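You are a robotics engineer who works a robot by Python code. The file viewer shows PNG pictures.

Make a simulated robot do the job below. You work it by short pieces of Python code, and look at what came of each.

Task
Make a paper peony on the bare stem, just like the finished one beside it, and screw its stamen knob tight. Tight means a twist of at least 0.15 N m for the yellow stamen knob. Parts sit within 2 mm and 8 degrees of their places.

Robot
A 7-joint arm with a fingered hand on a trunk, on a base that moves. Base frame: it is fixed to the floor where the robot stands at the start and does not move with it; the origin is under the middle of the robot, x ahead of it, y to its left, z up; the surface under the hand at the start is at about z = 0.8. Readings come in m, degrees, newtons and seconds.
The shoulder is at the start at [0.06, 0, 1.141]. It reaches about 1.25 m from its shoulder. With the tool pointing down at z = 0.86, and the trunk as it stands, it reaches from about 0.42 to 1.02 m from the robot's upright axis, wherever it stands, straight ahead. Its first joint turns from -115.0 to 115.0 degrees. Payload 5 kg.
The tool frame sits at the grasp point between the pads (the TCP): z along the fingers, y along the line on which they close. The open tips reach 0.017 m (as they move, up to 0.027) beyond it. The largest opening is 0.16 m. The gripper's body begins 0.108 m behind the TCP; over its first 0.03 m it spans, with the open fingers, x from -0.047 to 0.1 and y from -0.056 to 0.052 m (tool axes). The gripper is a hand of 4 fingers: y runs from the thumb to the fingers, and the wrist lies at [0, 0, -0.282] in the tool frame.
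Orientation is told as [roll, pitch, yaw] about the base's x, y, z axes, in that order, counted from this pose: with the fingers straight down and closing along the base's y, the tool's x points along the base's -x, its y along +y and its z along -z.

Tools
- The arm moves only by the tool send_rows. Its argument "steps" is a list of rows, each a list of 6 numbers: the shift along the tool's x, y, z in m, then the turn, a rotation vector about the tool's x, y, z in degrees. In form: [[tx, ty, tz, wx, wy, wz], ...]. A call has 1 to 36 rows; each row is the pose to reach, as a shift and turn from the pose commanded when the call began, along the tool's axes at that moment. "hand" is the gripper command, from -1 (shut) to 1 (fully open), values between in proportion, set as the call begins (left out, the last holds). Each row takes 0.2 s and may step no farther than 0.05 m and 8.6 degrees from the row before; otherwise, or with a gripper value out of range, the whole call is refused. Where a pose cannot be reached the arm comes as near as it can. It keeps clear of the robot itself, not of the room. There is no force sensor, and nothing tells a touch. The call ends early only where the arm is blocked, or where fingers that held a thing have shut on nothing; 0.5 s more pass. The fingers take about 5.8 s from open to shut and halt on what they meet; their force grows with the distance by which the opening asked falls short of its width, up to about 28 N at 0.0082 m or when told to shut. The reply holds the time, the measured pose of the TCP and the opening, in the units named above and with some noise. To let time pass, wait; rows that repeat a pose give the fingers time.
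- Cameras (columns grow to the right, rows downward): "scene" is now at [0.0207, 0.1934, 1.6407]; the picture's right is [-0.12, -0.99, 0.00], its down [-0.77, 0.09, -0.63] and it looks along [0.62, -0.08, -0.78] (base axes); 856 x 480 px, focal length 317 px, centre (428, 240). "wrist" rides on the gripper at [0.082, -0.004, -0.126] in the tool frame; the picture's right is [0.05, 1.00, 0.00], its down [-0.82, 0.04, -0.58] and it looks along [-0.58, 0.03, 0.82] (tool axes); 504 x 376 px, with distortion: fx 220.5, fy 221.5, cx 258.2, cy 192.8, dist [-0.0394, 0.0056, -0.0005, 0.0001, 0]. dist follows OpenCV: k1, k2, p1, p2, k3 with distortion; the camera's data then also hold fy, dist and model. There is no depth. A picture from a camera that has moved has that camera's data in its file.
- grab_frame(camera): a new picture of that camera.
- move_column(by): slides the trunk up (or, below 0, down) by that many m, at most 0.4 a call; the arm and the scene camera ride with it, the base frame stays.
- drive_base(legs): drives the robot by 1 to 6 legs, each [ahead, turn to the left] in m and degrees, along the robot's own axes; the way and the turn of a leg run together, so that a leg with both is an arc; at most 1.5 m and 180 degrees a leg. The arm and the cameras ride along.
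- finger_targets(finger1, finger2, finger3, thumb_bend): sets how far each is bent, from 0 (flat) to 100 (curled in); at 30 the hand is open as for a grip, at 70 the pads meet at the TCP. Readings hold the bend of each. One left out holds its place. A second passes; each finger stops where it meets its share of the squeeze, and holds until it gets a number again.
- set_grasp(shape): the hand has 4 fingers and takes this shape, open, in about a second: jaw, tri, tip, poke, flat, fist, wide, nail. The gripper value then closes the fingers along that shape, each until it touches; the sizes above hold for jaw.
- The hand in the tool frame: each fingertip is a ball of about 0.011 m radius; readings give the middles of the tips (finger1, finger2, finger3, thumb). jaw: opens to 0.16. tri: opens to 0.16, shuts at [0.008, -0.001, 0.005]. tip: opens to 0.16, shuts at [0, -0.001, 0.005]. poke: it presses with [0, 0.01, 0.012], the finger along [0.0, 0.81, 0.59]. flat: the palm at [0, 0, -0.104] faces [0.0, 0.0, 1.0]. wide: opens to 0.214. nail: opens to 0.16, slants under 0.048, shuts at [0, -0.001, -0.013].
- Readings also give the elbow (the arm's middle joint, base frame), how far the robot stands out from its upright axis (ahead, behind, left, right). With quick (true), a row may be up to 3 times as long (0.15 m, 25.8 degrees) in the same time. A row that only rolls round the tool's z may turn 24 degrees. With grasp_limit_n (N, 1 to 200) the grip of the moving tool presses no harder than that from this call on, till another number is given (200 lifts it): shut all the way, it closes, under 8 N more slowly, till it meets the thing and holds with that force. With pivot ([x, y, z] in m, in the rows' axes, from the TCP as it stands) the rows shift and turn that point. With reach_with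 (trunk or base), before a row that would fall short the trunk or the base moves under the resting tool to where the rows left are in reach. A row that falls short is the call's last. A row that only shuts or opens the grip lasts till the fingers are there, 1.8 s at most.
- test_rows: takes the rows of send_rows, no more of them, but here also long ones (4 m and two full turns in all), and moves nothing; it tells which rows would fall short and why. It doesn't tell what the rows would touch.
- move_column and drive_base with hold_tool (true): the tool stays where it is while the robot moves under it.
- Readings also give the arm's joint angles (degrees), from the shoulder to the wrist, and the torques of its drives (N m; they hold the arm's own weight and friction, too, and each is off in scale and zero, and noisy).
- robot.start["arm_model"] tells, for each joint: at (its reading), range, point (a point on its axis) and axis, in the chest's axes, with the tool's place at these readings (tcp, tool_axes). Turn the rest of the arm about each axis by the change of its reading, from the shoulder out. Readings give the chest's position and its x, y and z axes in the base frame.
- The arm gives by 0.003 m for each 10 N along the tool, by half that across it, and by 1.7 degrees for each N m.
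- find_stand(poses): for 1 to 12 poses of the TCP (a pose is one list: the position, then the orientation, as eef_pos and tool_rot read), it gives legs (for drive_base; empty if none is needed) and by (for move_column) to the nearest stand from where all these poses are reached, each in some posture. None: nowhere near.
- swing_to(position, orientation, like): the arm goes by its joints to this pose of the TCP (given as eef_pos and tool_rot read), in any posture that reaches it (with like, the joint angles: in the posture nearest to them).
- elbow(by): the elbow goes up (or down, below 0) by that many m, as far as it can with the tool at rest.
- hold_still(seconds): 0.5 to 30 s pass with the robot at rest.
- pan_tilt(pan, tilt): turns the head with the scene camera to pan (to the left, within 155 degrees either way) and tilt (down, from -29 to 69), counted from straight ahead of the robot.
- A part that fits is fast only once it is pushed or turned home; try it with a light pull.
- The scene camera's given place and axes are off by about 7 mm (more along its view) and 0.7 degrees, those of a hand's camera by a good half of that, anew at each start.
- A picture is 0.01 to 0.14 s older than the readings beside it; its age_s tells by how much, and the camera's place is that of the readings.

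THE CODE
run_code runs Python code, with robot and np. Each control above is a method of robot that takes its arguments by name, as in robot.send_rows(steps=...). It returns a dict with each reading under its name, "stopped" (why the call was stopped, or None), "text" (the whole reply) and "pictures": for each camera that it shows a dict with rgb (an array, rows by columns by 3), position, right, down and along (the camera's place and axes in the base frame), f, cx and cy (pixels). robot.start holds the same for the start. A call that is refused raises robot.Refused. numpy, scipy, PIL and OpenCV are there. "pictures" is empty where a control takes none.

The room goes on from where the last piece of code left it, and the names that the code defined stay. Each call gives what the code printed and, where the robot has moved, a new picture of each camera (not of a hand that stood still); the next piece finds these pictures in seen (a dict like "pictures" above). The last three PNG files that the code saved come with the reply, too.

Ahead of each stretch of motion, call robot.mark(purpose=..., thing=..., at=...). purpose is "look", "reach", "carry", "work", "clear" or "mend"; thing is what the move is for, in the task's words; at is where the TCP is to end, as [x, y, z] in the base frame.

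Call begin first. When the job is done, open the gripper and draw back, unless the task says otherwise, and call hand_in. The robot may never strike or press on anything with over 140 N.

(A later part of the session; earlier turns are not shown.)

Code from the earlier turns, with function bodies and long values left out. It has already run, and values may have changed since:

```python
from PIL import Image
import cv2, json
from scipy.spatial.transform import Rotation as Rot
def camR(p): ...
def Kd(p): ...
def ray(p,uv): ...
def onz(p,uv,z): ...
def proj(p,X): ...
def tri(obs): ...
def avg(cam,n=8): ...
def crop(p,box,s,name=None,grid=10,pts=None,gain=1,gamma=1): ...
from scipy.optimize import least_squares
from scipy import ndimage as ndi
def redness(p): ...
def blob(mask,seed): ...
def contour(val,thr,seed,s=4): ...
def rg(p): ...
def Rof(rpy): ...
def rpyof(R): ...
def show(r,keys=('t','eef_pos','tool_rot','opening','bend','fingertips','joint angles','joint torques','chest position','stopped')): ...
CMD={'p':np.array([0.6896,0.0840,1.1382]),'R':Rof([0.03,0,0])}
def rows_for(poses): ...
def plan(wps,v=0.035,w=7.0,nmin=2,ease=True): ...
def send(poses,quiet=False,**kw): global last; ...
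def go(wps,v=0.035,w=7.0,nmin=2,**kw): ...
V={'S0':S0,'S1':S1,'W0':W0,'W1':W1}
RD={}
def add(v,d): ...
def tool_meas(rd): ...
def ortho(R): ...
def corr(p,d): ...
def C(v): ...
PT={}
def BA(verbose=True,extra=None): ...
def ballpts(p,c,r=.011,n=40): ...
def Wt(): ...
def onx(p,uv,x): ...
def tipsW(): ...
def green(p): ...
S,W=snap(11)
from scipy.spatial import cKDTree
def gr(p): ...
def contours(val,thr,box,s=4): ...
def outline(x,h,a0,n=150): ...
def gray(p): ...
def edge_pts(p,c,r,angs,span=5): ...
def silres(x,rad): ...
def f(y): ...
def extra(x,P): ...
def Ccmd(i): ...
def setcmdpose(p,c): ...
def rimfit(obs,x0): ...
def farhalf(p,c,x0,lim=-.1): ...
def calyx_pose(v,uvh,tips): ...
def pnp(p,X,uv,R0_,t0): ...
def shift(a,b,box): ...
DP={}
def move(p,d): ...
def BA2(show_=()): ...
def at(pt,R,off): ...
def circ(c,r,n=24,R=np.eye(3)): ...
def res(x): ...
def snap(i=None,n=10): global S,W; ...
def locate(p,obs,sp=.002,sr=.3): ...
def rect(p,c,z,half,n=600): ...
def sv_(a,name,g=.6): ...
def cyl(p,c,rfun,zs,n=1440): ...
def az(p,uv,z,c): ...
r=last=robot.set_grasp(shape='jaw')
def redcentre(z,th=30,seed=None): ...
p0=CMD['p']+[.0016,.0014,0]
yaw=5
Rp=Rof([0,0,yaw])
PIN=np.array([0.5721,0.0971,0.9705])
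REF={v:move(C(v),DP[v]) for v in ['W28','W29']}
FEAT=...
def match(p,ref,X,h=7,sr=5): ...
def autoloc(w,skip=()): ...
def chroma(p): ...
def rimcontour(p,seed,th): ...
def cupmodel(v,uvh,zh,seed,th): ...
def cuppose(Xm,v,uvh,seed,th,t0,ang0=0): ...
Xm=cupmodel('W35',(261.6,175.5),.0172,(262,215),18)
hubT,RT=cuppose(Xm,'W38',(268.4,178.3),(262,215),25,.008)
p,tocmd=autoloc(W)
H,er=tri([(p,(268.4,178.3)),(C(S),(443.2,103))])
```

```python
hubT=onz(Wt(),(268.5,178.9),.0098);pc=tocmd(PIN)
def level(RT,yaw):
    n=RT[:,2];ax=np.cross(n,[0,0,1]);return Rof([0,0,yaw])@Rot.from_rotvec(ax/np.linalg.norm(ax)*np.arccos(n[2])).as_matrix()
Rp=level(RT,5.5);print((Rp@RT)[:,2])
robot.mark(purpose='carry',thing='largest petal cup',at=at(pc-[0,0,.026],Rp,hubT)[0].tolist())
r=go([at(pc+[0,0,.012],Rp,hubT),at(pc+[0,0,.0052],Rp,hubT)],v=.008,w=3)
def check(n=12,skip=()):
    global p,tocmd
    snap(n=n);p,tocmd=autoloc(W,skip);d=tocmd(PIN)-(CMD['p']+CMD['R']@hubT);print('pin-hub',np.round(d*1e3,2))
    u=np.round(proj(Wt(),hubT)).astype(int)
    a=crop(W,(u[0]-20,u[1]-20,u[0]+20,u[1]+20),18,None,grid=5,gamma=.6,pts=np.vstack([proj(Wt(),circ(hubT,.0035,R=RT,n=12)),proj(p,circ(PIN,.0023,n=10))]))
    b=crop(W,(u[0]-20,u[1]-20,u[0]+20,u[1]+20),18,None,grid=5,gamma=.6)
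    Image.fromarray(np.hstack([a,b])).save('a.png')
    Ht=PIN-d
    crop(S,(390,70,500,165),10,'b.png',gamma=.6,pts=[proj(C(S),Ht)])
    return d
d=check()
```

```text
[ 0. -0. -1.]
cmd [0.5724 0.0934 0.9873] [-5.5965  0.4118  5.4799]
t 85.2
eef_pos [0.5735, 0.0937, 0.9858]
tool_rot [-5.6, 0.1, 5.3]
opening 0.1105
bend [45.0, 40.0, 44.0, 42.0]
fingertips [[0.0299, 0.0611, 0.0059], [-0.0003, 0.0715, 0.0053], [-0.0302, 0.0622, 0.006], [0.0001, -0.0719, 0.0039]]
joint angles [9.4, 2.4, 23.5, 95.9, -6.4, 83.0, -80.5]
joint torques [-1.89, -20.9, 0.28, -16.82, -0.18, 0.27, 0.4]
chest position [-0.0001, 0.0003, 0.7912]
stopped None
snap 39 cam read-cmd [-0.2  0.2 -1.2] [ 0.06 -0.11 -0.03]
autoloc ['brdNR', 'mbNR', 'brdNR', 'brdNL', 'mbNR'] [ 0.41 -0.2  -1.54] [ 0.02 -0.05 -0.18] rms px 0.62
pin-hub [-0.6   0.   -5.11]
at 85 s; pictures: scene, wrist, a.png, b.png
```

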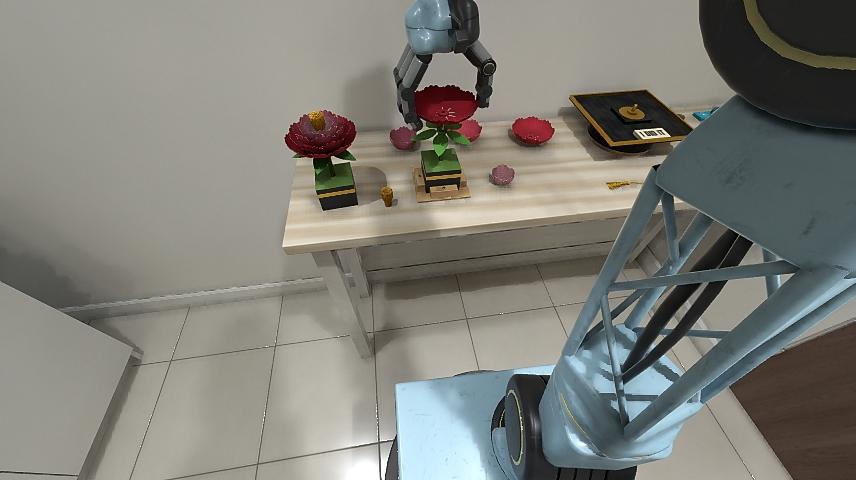

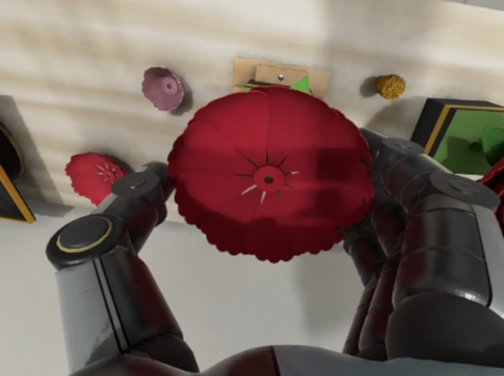

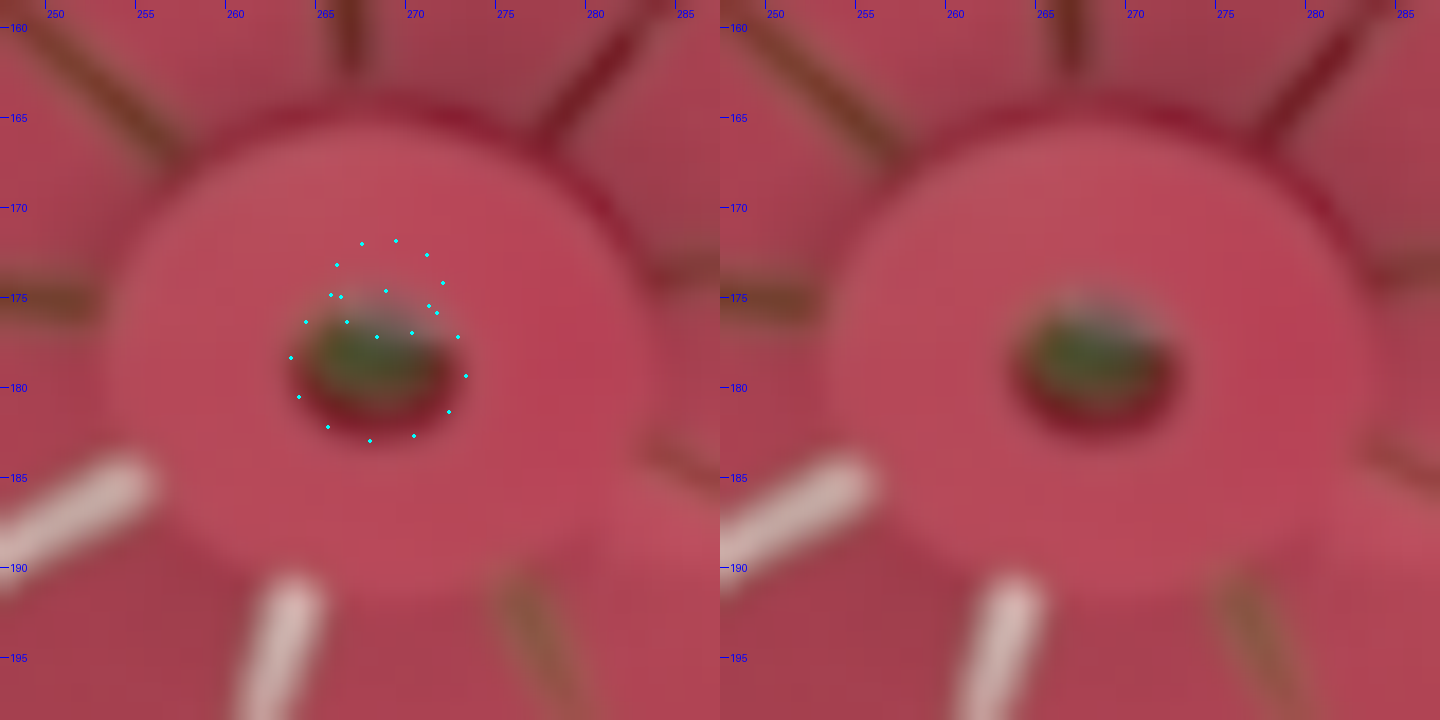

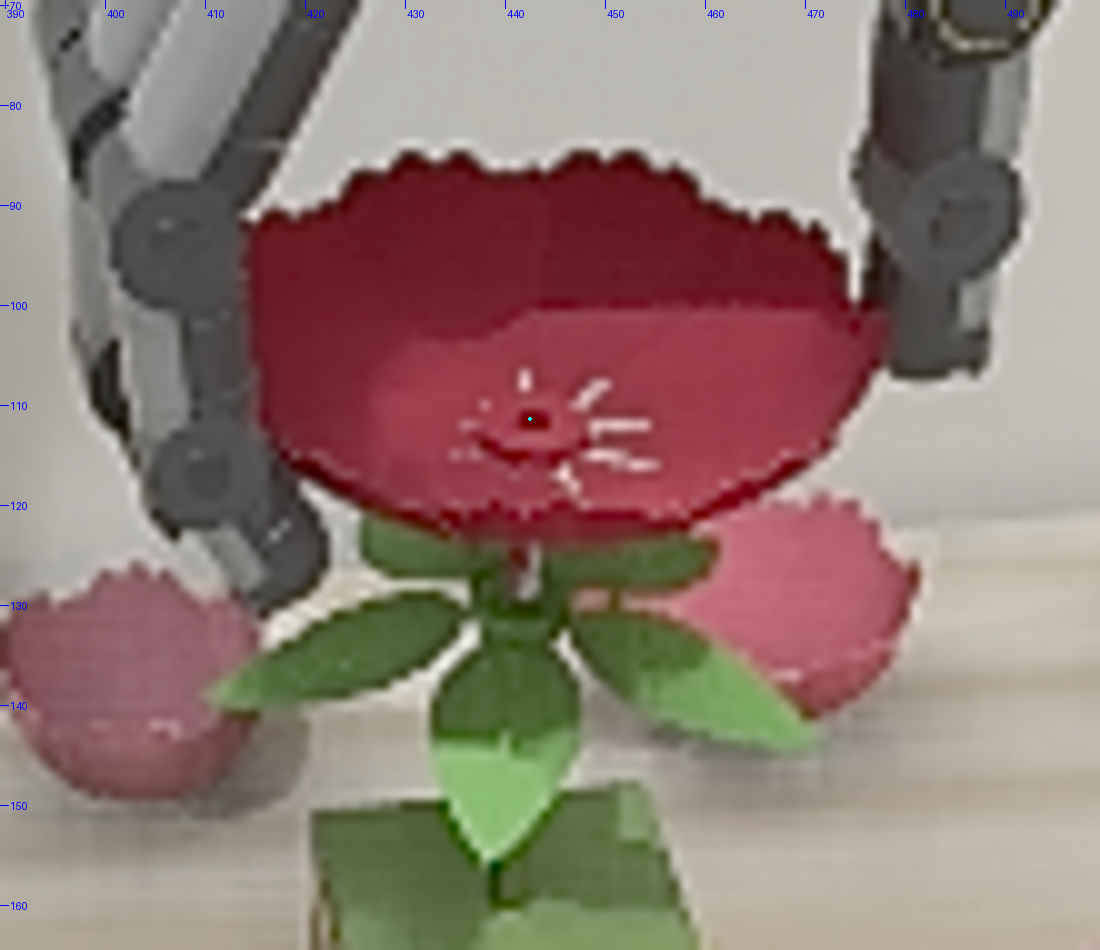

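```python
p0=CMD['p']+[-.0003,.0004,0]
r=send([(p0-[0,0,d],Rp) for d in (.001,.003,.0055,.008)],quiet=True);print(last['joint torques'])
d=check()
```

```text
[-1.35, -20.14, 0.4, -17.22, -0.36, 0.19, 0.35]
snap 40 cam read-cmd [-0.2  0.1 -1.3] [ 0.09 -0.13  0.05]
autoloc ['brdNR', 'mbNR', 'brdNR', 'mbNR'] [ 0.11  0.89 -1.64] [ 0.07 -0.01 -0.12] rms px 0.31
pin-hub [ 0.11 -1.72  3.05]
at 86 s; pictures: scene, wrist, a.png, b.png
```

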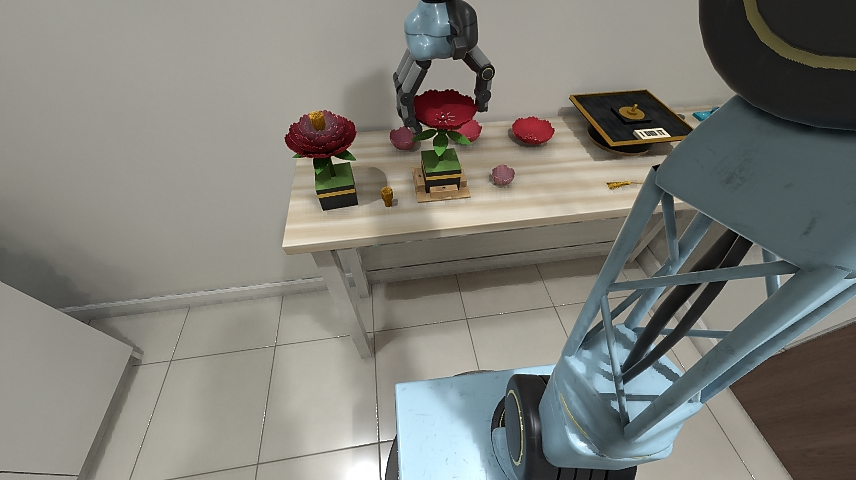

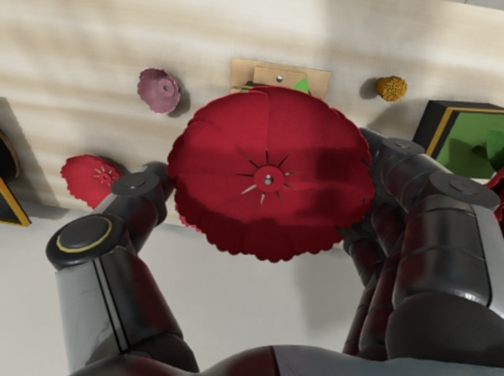

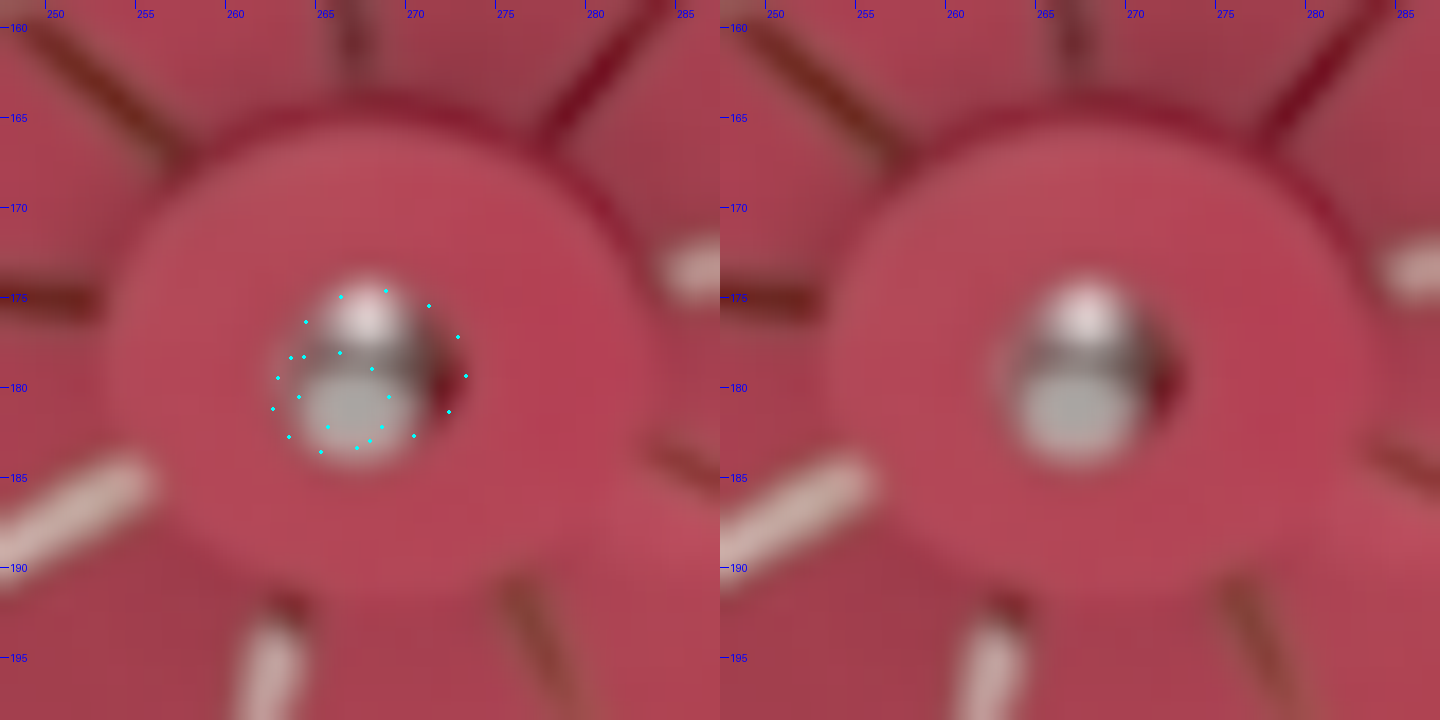

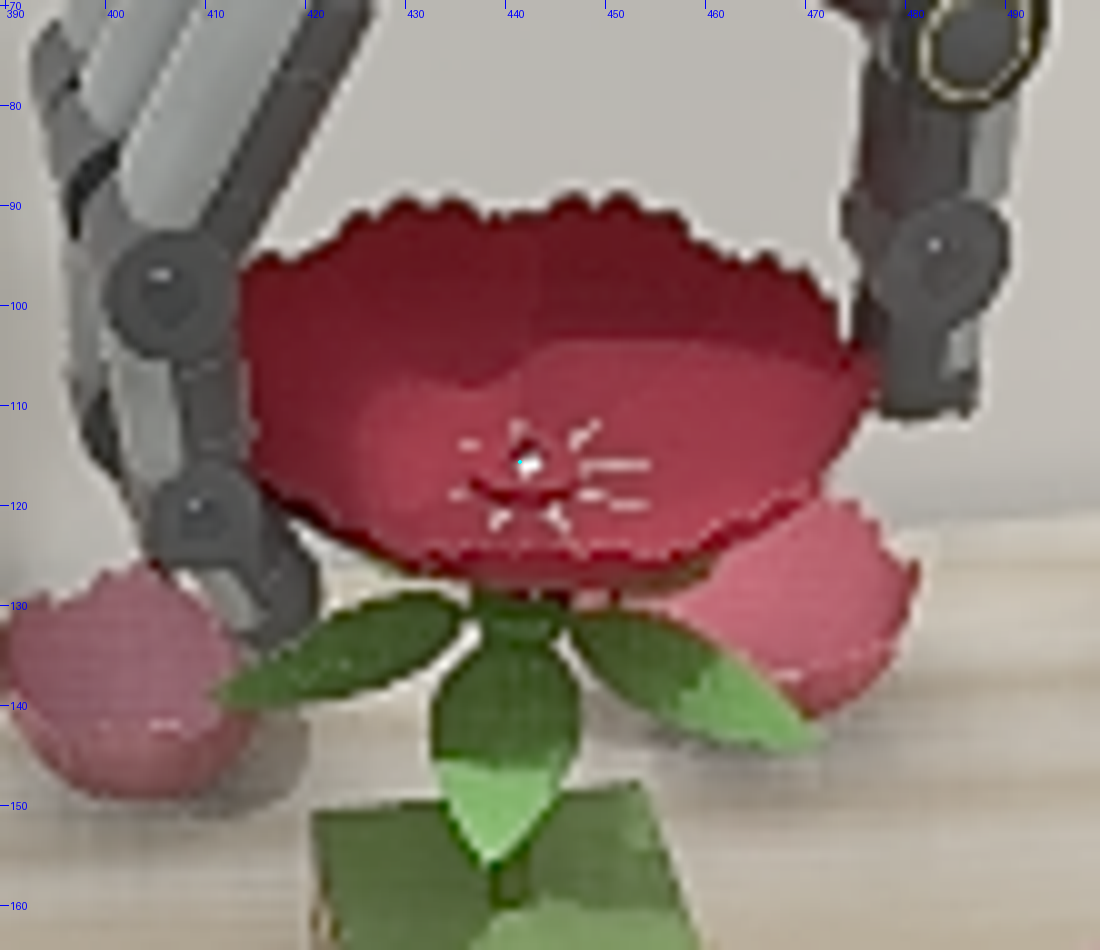

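```python
p0=CMD['p']+[0,-.0003,0]
r=go([(p0-[0,0,.003],Rp),(p0-[0,0,.0225],Rp)],v=.007,quiet=True);print(last['joint torques'])
d=check(4)
p0=CMD['p'].copy()
robot.mark(purpose='clear',thing='largest petal cup',at=(p0+[0,0,.06]).tolist())
r=send([(p0,Rp)],hand=0.148/0.08-1,quiet=True);print(last['opening'],last['t'],last['fingertips'])
snap(n=6);crop(W,(110,20,420,280),4,'c.png',grid=20,gamma=.6)
```

```text
[-1.86, -20.83, 0.17, -16.56, -0.44, -0.11, 0.31]
snap 41 cam read-cmd [ 1.7  0.2 -0.1] [ 0.09 -0.12  0.09]
autoloc ['brdNR', 'mbNR', 'brdNR', 'brdNL', 'mbNR'] [ 0.82  0.14 -1.09] [ 0.07 -0.08 -0.17] rms px 0.23
pin-hub [-0.74 -0.54 24.89]
0.1484 89.5 [[0.0295, 0.0848, 0.0067], [-0.0001, 0.0848, 0.0057], [-0.0297, 0.0841, 0.0059], [0.0002, -0.0871, 0.0036]]
snap 42 cam read-cmd [ 1.7  0.2 -0.1] [ 0.1  -0.14  0.09]
at 90 s; pictures: scene, wrist, a.png, b.png, c.png
```

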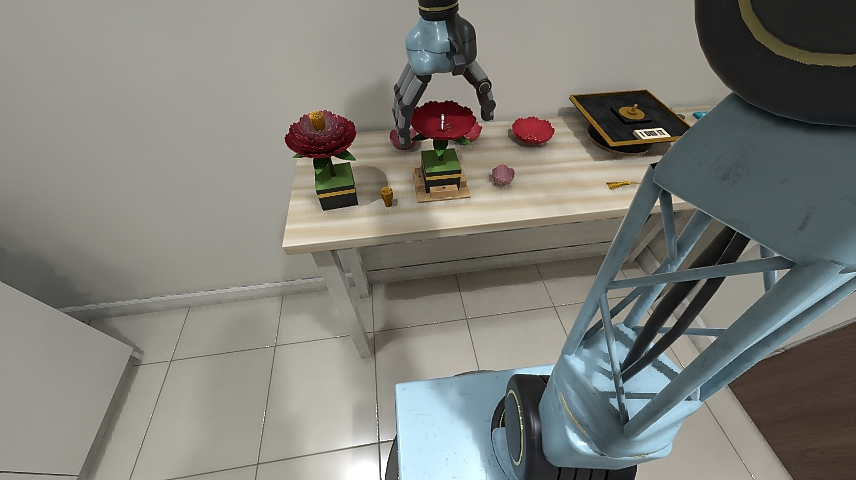

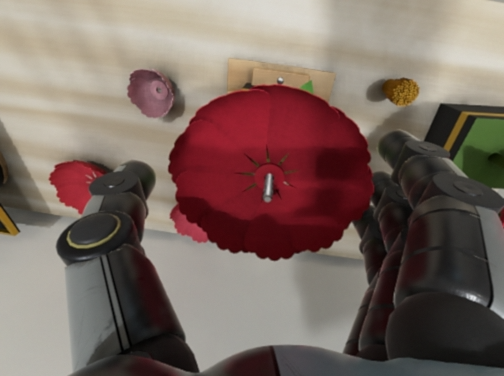

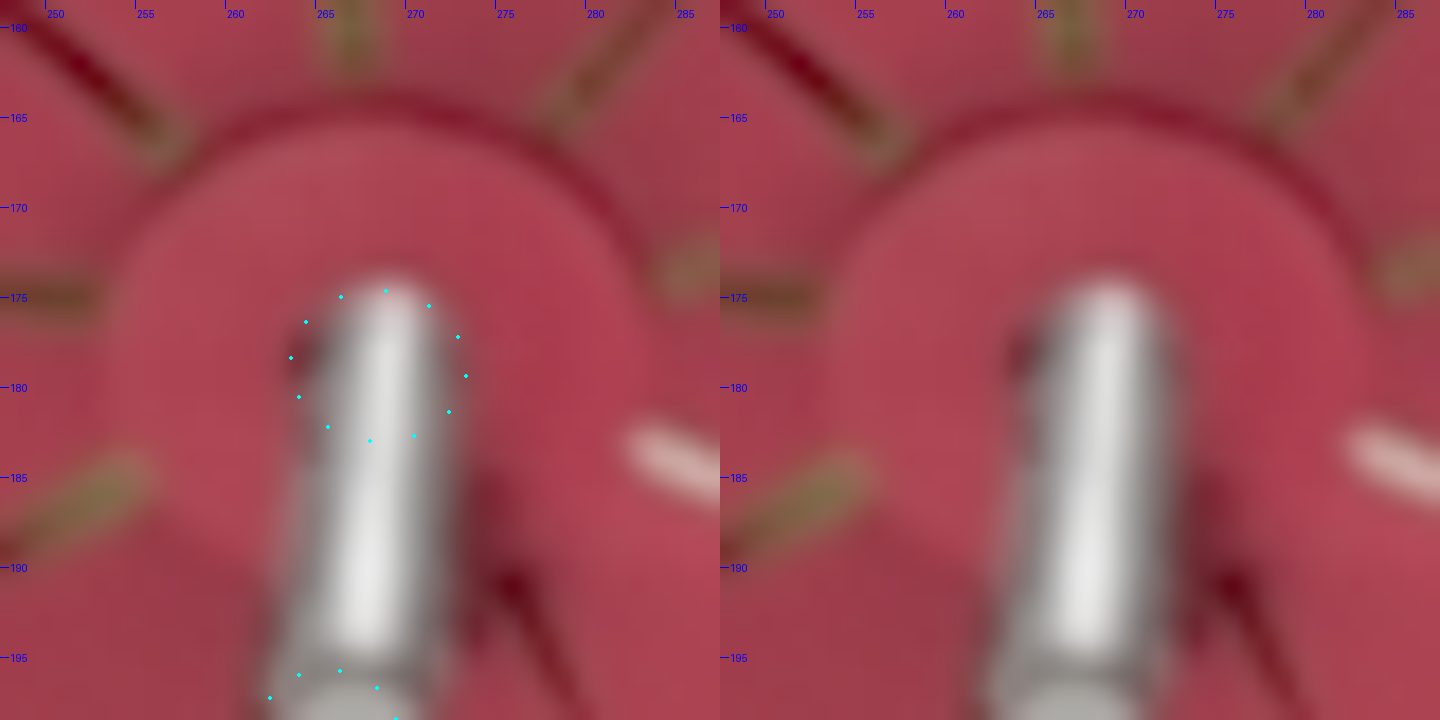

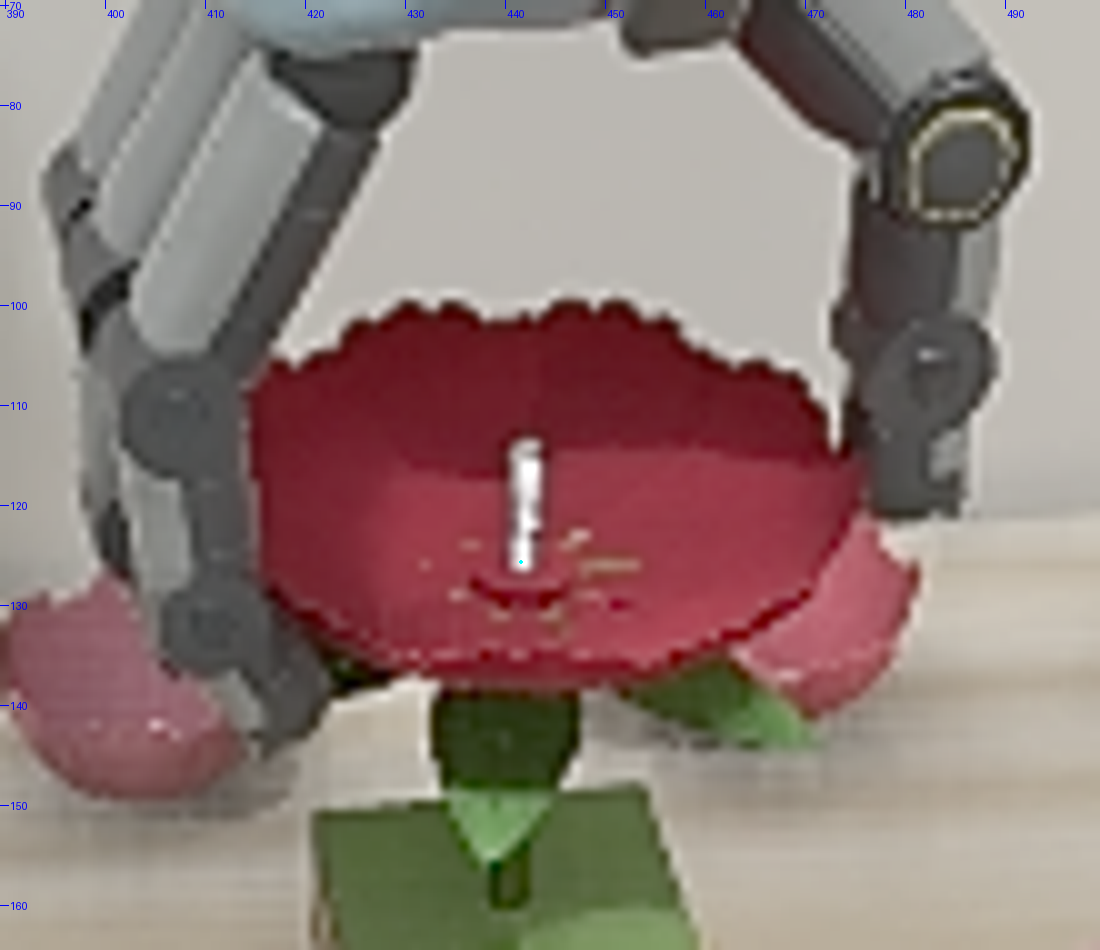

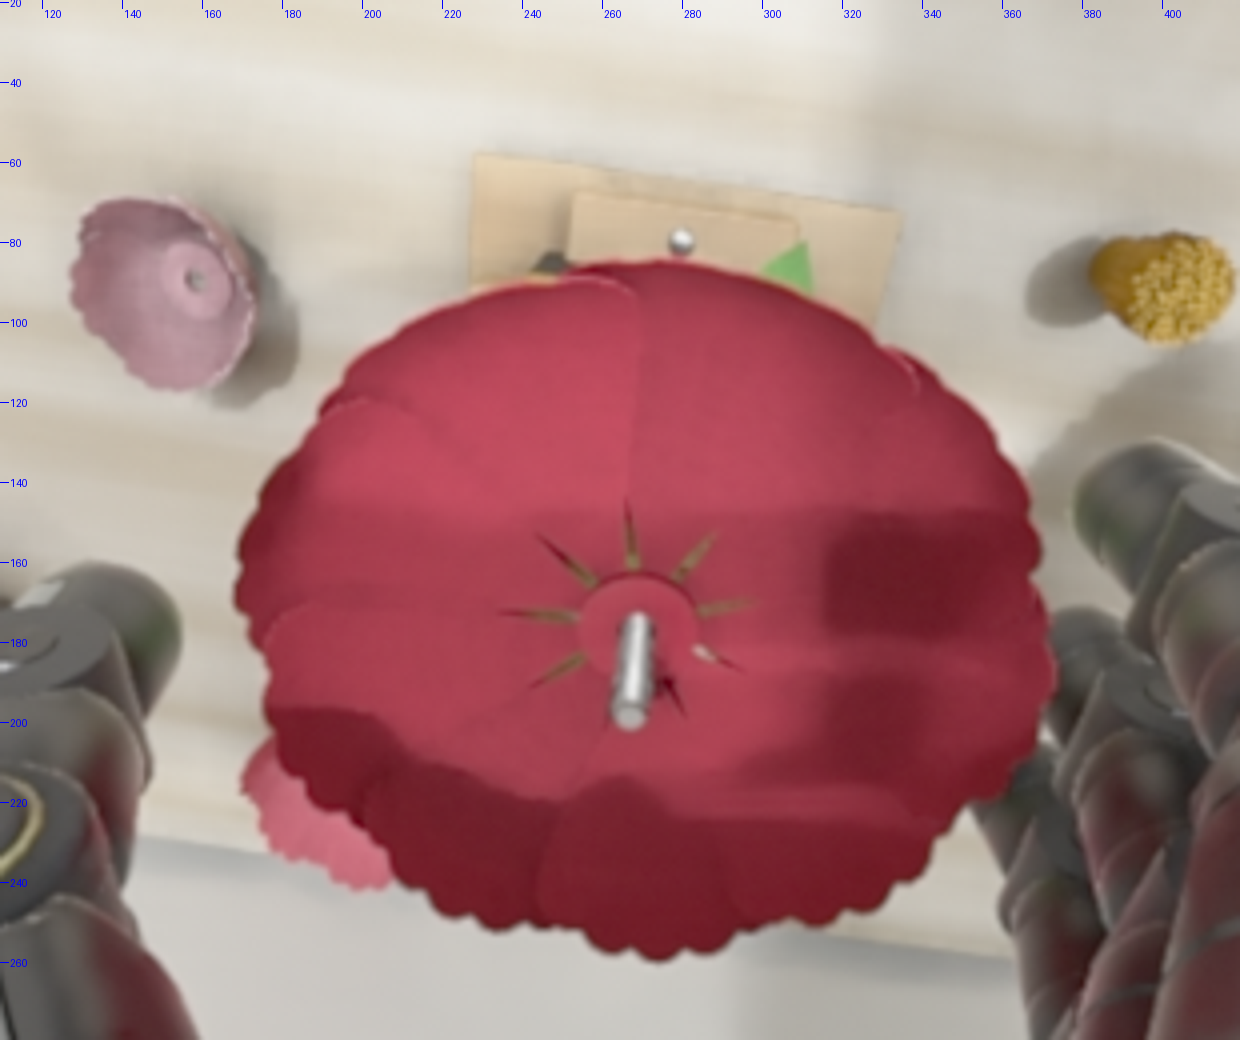

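```python
REF['W42']=autoloc(W)[0]
for k,uv in {'scrN':(280,79.6),'c5':(158.5,89.3)}.items(): print(k,proj(REF['W42'],PT[k])-uv)
FEAT['W42']=['brdNR','brdNL','scrN','c5','mbNR','mtNR','knobtop']
c=np.array([.7235,-.1705]);yaw=-20.5
robot.mark(purpose='reach',thing='second petal cup',at=[c[0],c[1],.834])
p0=CMD['p'].copy()
r=go([(p0+[0,0,.03],[-4,0,5]),(p0+[0.01,-.015,.06],[-2,0,3]),([.69,-.125,1.0],[0,0,-15]),([c[0],c[1],.92],[0,0,yaw]),([c[0],c[1],.868],[0,0,yaw])],v=.035)
snap(n=10)
crop(W,(160,60,370,240),7,'a.png',grid=10,gamma=.6)
crop(S,(480,50,620,170),9,'b.png',gamma=.6)
crop(S,(400,90,490,165),12,'c.png',gamma=.6)
```

```text
autoloc ['brdNR', 'mbNR', 'brdNR', 'brdNL', 'mbNR'] [ 0.92  0.21 -1.14] [ 0.07 -0.09 -0.15] rms px 0.23
scrN [-0.2598  0.6228]
c5 [-0.3301  0.2879]
cmd [ 0.7235 -0.1705  0.868 ] [  0.    0.  -20.5]
t 92.9
eef_pos [0.7241, -0.172, 0.8666]
tool_rot [-0.2, 0.0, -20.6]
opening 0.1482
bend [33.0, 33.0, 33.0, 33.0]
fingertips [[0.0295, 0.0848, 0.0067], [0.0008, 0.0847, 0.0053], [-0.0297, 0.0841, 0.0059], [0.0002, -0.0871, 0.0036]]
joint angles [23.0, 22.9, 11.9, 83.8, -5.0, 73.9, -80.1]
joint torques [-2.28, -35.01, 2.11, -16.8, -0.2, 0.01, 0.37]
chest position [-0.0002, 0.0008, 0.7903]
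stopped None
snap 43 cam read-cmd [ 0.9 -2.6 -1.9] [-0.25  0.1   0.09]
at 93 s; pictures: scene, wrist, a.png, b.png, c.png
```

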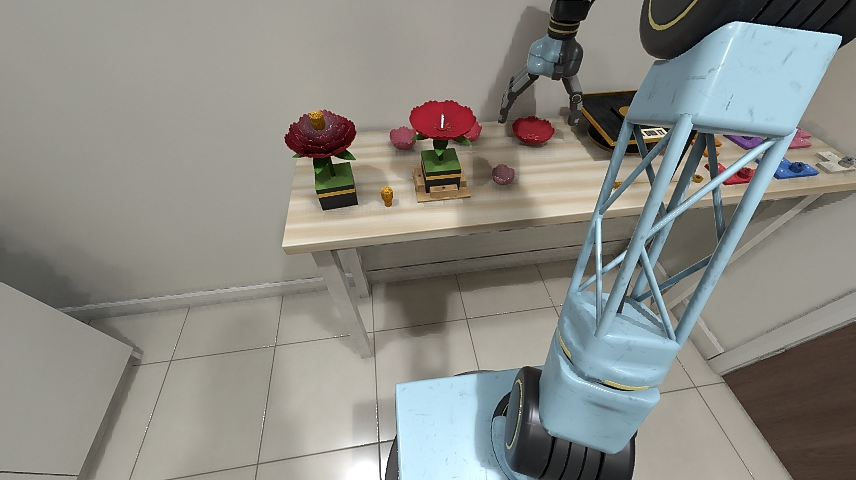

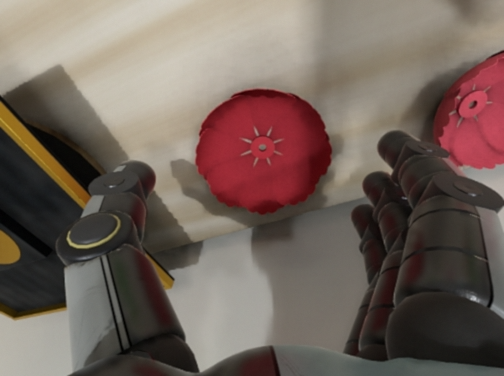

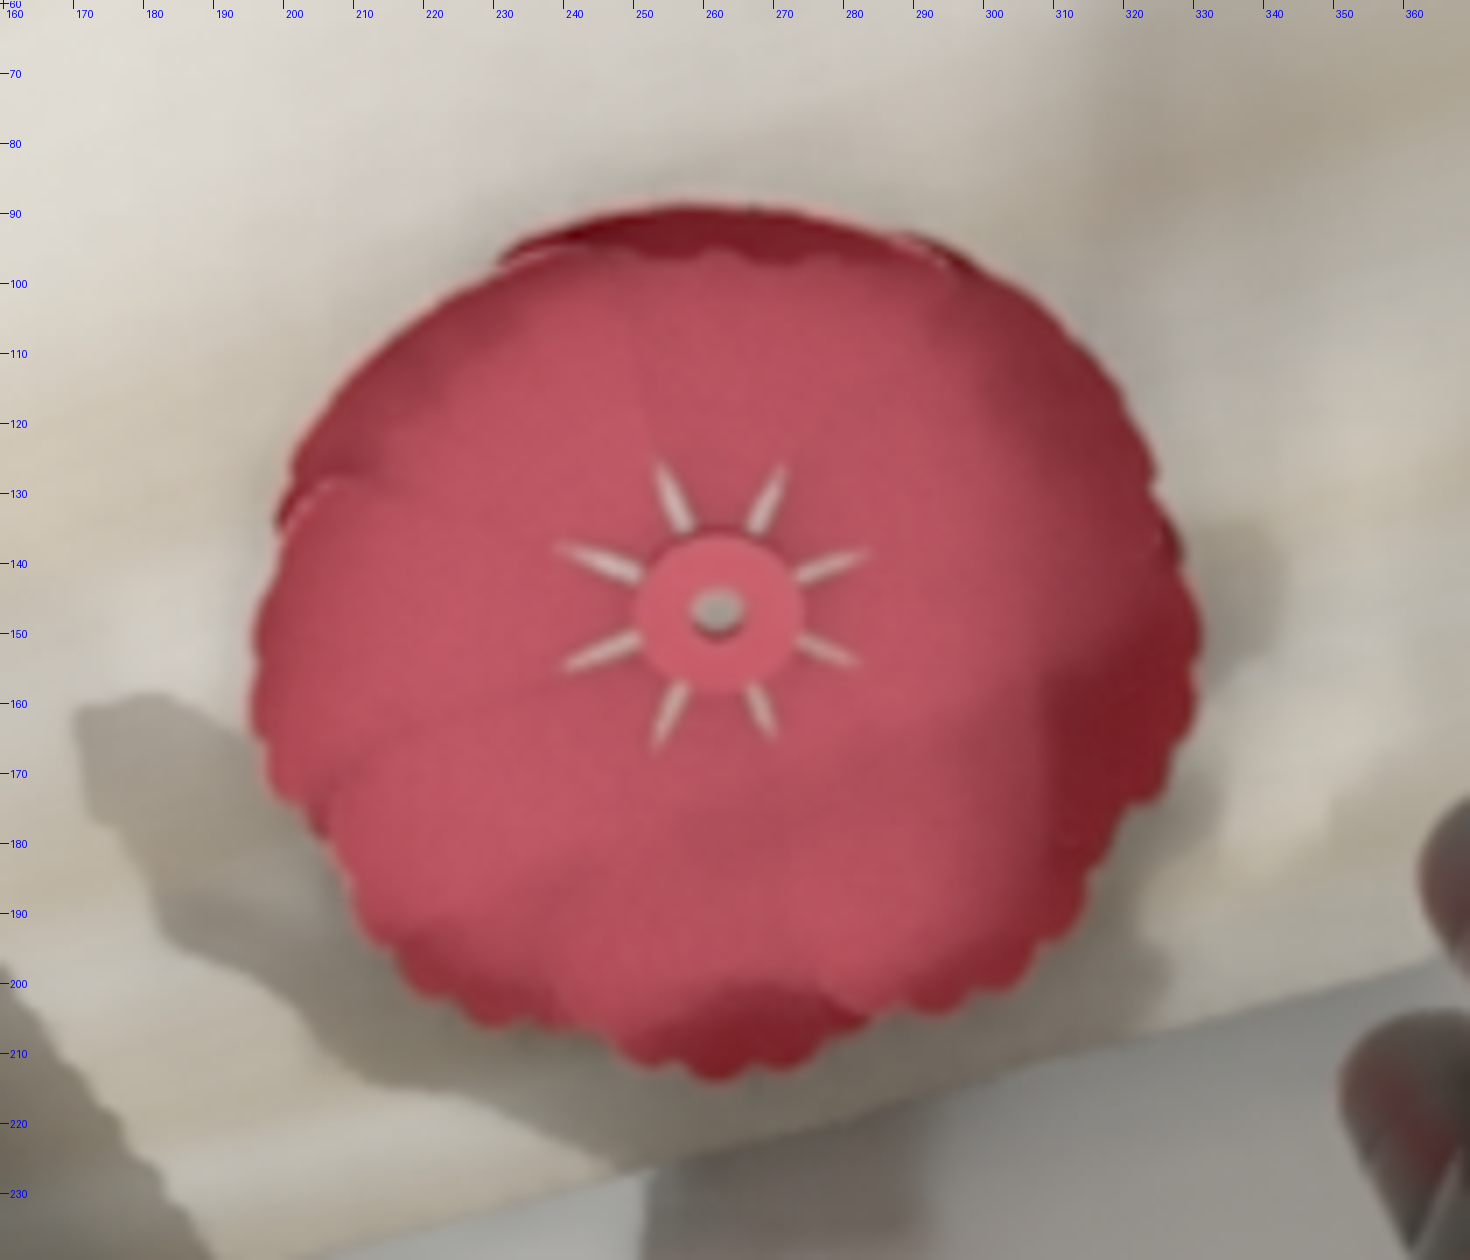

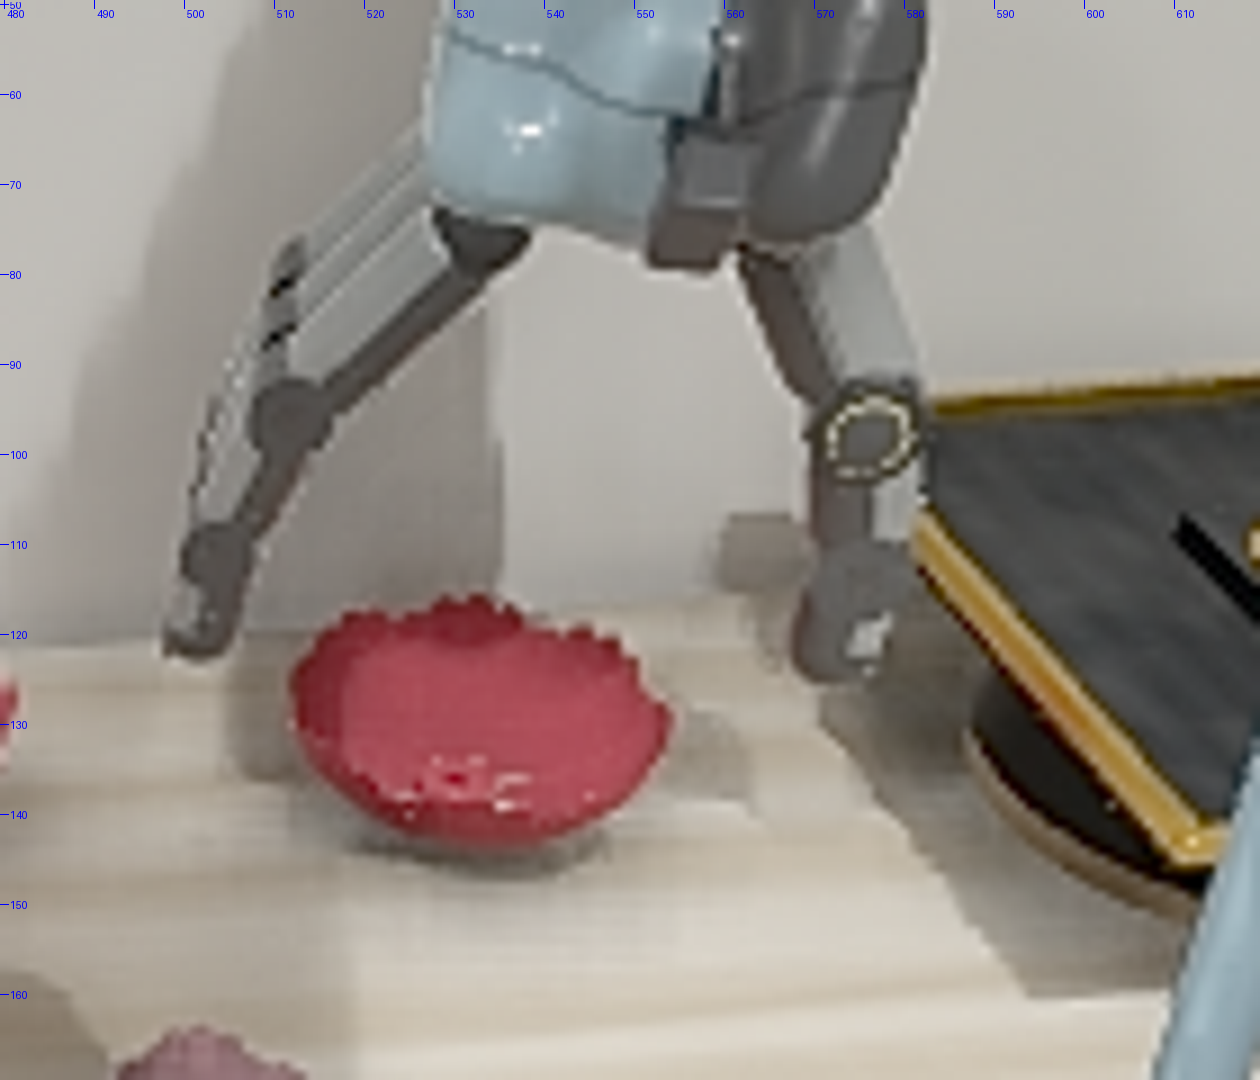

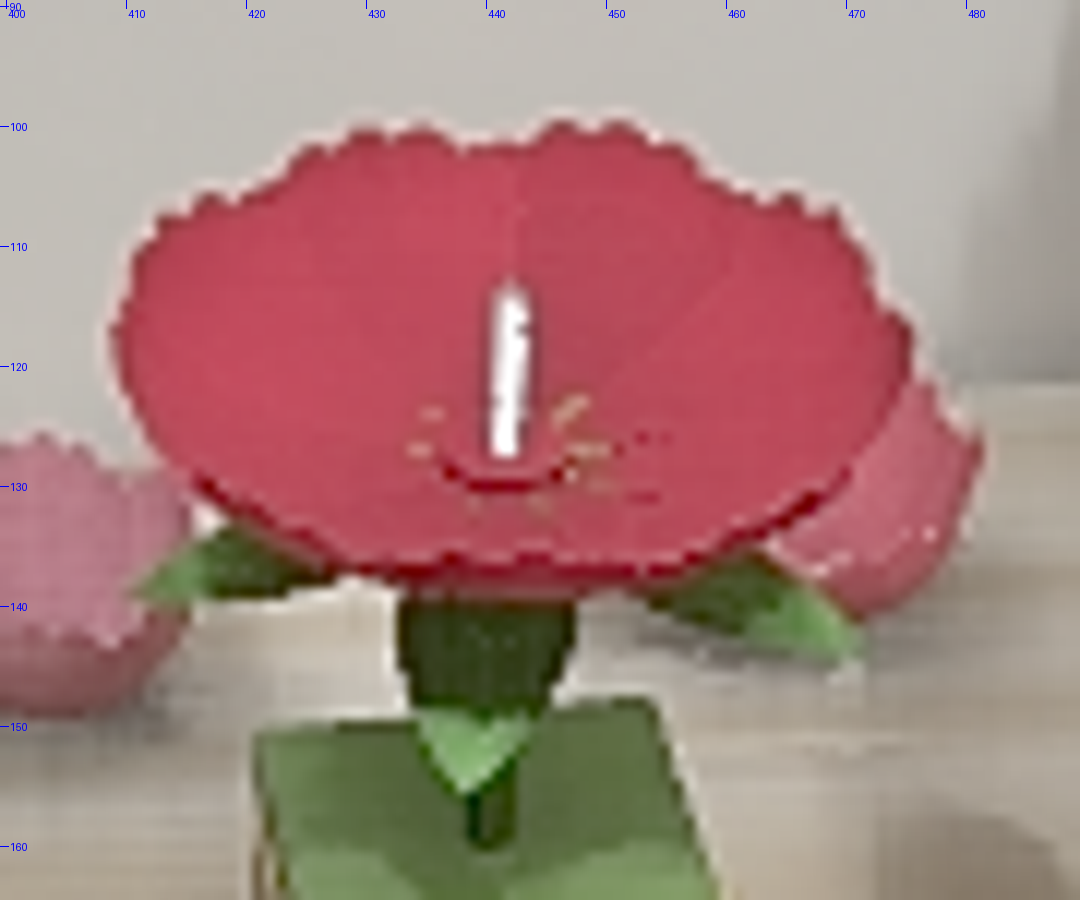

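```python
def onaz(p,uv,c,r):
    v=ray(p,uv);o=p['position'][:2]-np.array(c)[:2];a=v[:2]@v[:2];b=2*o@v[:2];cc=o@o-r*r
    ts=np.roots([a,b,cc]);return [np.round(p['position']+v*t.real,4) for t in ts if t.real>0]
def rimrz(p,h,uvfar,uvnear):
    s=least_squares(lambda x:[(np.linalg.norm(onz(p,uv,h[2]+x[0])[:2]-h[:2])-x[1])*1e3 for uv in (uvfar,uvnear)],[.025,.04],x_scale=.001);return s.x
p=C(W);sag=.0018;h=onz(p,(262,147.3),.8033+sag);print(h)
print('tips',rimrz(p,h,(262,214),(261,88.3)))
for uv in [(331.4,150),(195.2,160),(196,150)]: print(az(p,uv,h[2]+.029,h))
for uv in [(243,206.5),(286,203)]: print('notch',onaz(p,uv,h,.0515))
print([az(p,uv,h[2]-.002,h)[1]%45 for uv in [(256,131),(269,131),(279,140),(278,152.5),(268,160),(256,160),(246,152.5),(245,140)]])
print('c1',rimrz(C('W34'),onz(C('W34'),(263,146.3),.8056),(270,216),(267,67.5)),onaz(C('W34'),(250,211),onz(C('W34'),(263,146.3),.8056),.061))
def rimprofile(p,h,r,seed,th):
    c=rimcontour(p,seed,th);v=ray(p,c);o=p['position'][:2]-h[:2];a=(v[:,:2]**2).sum(1);b=2*v[:,:2]@o;D=b*b-4*a*(o@o-r*r)
    t=(-b+np.sqrt(np.maximum(D,0)))/2/a;X=p['position']+v*t[:,None]-h
    return np.degrees(np.arctan2(X[:,1],X[:,0]))[D>0],X[D>0,2]
for nm,vs,hh,r_,th in [('c3',['W3','W18','S2','W28'],[.7385,.0085,.8033],.0435,50),('c4',['S2','W2','W32'],[.7235,.1695,.8033],.034,32),('c5',['W3','W23','S2'],[.5607,-.048,.8033],.025,24)]:
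    for v in vs:
        p=C(v);hh=np.array(hh);a,z=rimprofile(p,hh,r_,proj(p,hh+[0,0,.03]),th);a0=np.degrees(np.arctan2(*(hh-p['position'])[1::-1]))
        m=(abs((a-a0+180)%360-180)<45)&(z>.018);print(nm,v,np.percentile(z[m],[5,50,95]).round(4), a[m][z[m].argmax()].round())
```

```text
[ 0.724  -0.169   0.8051]
tips [0.0286 0.055 ]
(0.0545, 83.6)
(0.0541, 249.6)
(0.0531, 240.1)
notch [array([ 0.7645, -0.2009,  0.8307]), array([ 0.6731, -0.1614,  0.9514])]
notch [array([ 0.775 , -0.1615,  0.8283]), array([ 0.6756, -0.1514,  0.951 ])]
[2.5999999999999943, 4.5, 4.0, 5.0, 5.2, 5.399999999999977, 4.399999999999977, 5.099999999999994]
c1 [0.0213 0.0653] [array([0.7611, 0.3449, 0.8252]), array([0.659 , 0.2811, 0.9659])]
c3 W3 [0.03   0.0341 0.0362] 52.0
c3 W18 [0.031  0.0351 0.0377] 52.0
c3 S2 [0.0271 0.0313 0.0328] 5.0
c3 W28 [0.0305 0.0349 0.037 ] -52.0
c4 S2 [0.0274 0.0302 0.0324] -3.0
c4 W2 [0.0277 0.0315 0.034 ] 54.0
c4 W32 [0.0277 0.0326 0.0346] 56.0
c5 W3 [0.0219 0.0253 0.0273] 63.0
c5 W23 [0.0211 0.0249 0.0271] 67.0
c5 S2 [0.0209 0.0247 0.0267] -6.0
at 93 s; pictures: none, as the robot has not moved
```

```python
yaw=-18;Rg=Rof([0.9,0,yaw])
g=np.array([h[0],h[1],h[2]+.026+.005])
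robot.mark(purpose='reach',thing='second petal cup',at=g.tolist())
r=go([(g,Rg)],v=.012,hand=0.122/0.08-1,grasp_limit_n=200)
snap(n=8);vref='W%d'%max(RD)
crop(W,(150,70,380,270),5,'a.png',grid=10,gamma=.6,pts=[proj(C(W),h)])
rc=redcentre(h[2]+.026,40);print(rc)
if np.linalg.norm(rc[:2]-g[:2])<.004:
    r=send([(g,Rg)]*6,hand=-1,grasp_limit_n=4)
    snap(n=8)
    crop(W,(150,70,380,270),5,'b.png',grid=10,gamma=.6)
```

```text
cmd [ 0.724  -0.169   0.8361] [  0.9   0.  -18. ]
t 94.4
eef_pos [0.7249, -0.1699, 0.8365]
tool_rot [1.0, -0.2, -18.1]
opening 0.1222
bend [40.0, 40.0, 40.0, 39.0]
fingertips [[0.03, 0.0709, 0.0071], [-0.0003, 0.0705, 0.0067], [-0.0302, 0.071, 0.0057], [-0.0005, -0.0728, 0.0049]]
joint angles [23.8, 23.7, 12.5, 86.6, -4.3, 70.1, -82.8]
joint torques [-1.4, -36.18, 1.83, -15.89, -0.06, 0.03, 0.26]
chest position [-0.0002, 0.0008, 0.7903]
stopped None
snap 44 cam read-cmd [ 1.3 -0.4 -0.3] [ 0.07 -0.15 -0.09]
[ 0.7223 -0.1706  0.0542]
cmd [ 0.724  -0.169   0.8361] [  0.9   0.  -18. ]
t 97.1
eef_pos [0.7248, -0.1699, 0.8364]
tool_rot [1.0, -0.1, -18.1]
opening 0.0984
bend [47.0, 43.0, 48.0, 44.0]
fingertips [[0.0303, 0.0562, 0.0063], [0.0, 0.0642, 0.0068], [-0.0298, 0.0555, 0.0057], [0.0002, -0.0686, 0.0041]]
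joint angles [23.8, 23.7, 12.5, 86.6, -4.3, 70.1, -82.8]
joint torques [-1.81, -36.09, 2.11, -16.25, -0.2, 0.12, 0.29]
chest position [-0.0001, 0.0008, 0.7903]
stopped None
snap 45 cam read-cmd [ 1.2 -0.4 -0.3] [ 0.07 -0.14 -0.09]
at 97 s; pictures: scene, wrist, a.png, b.png
```

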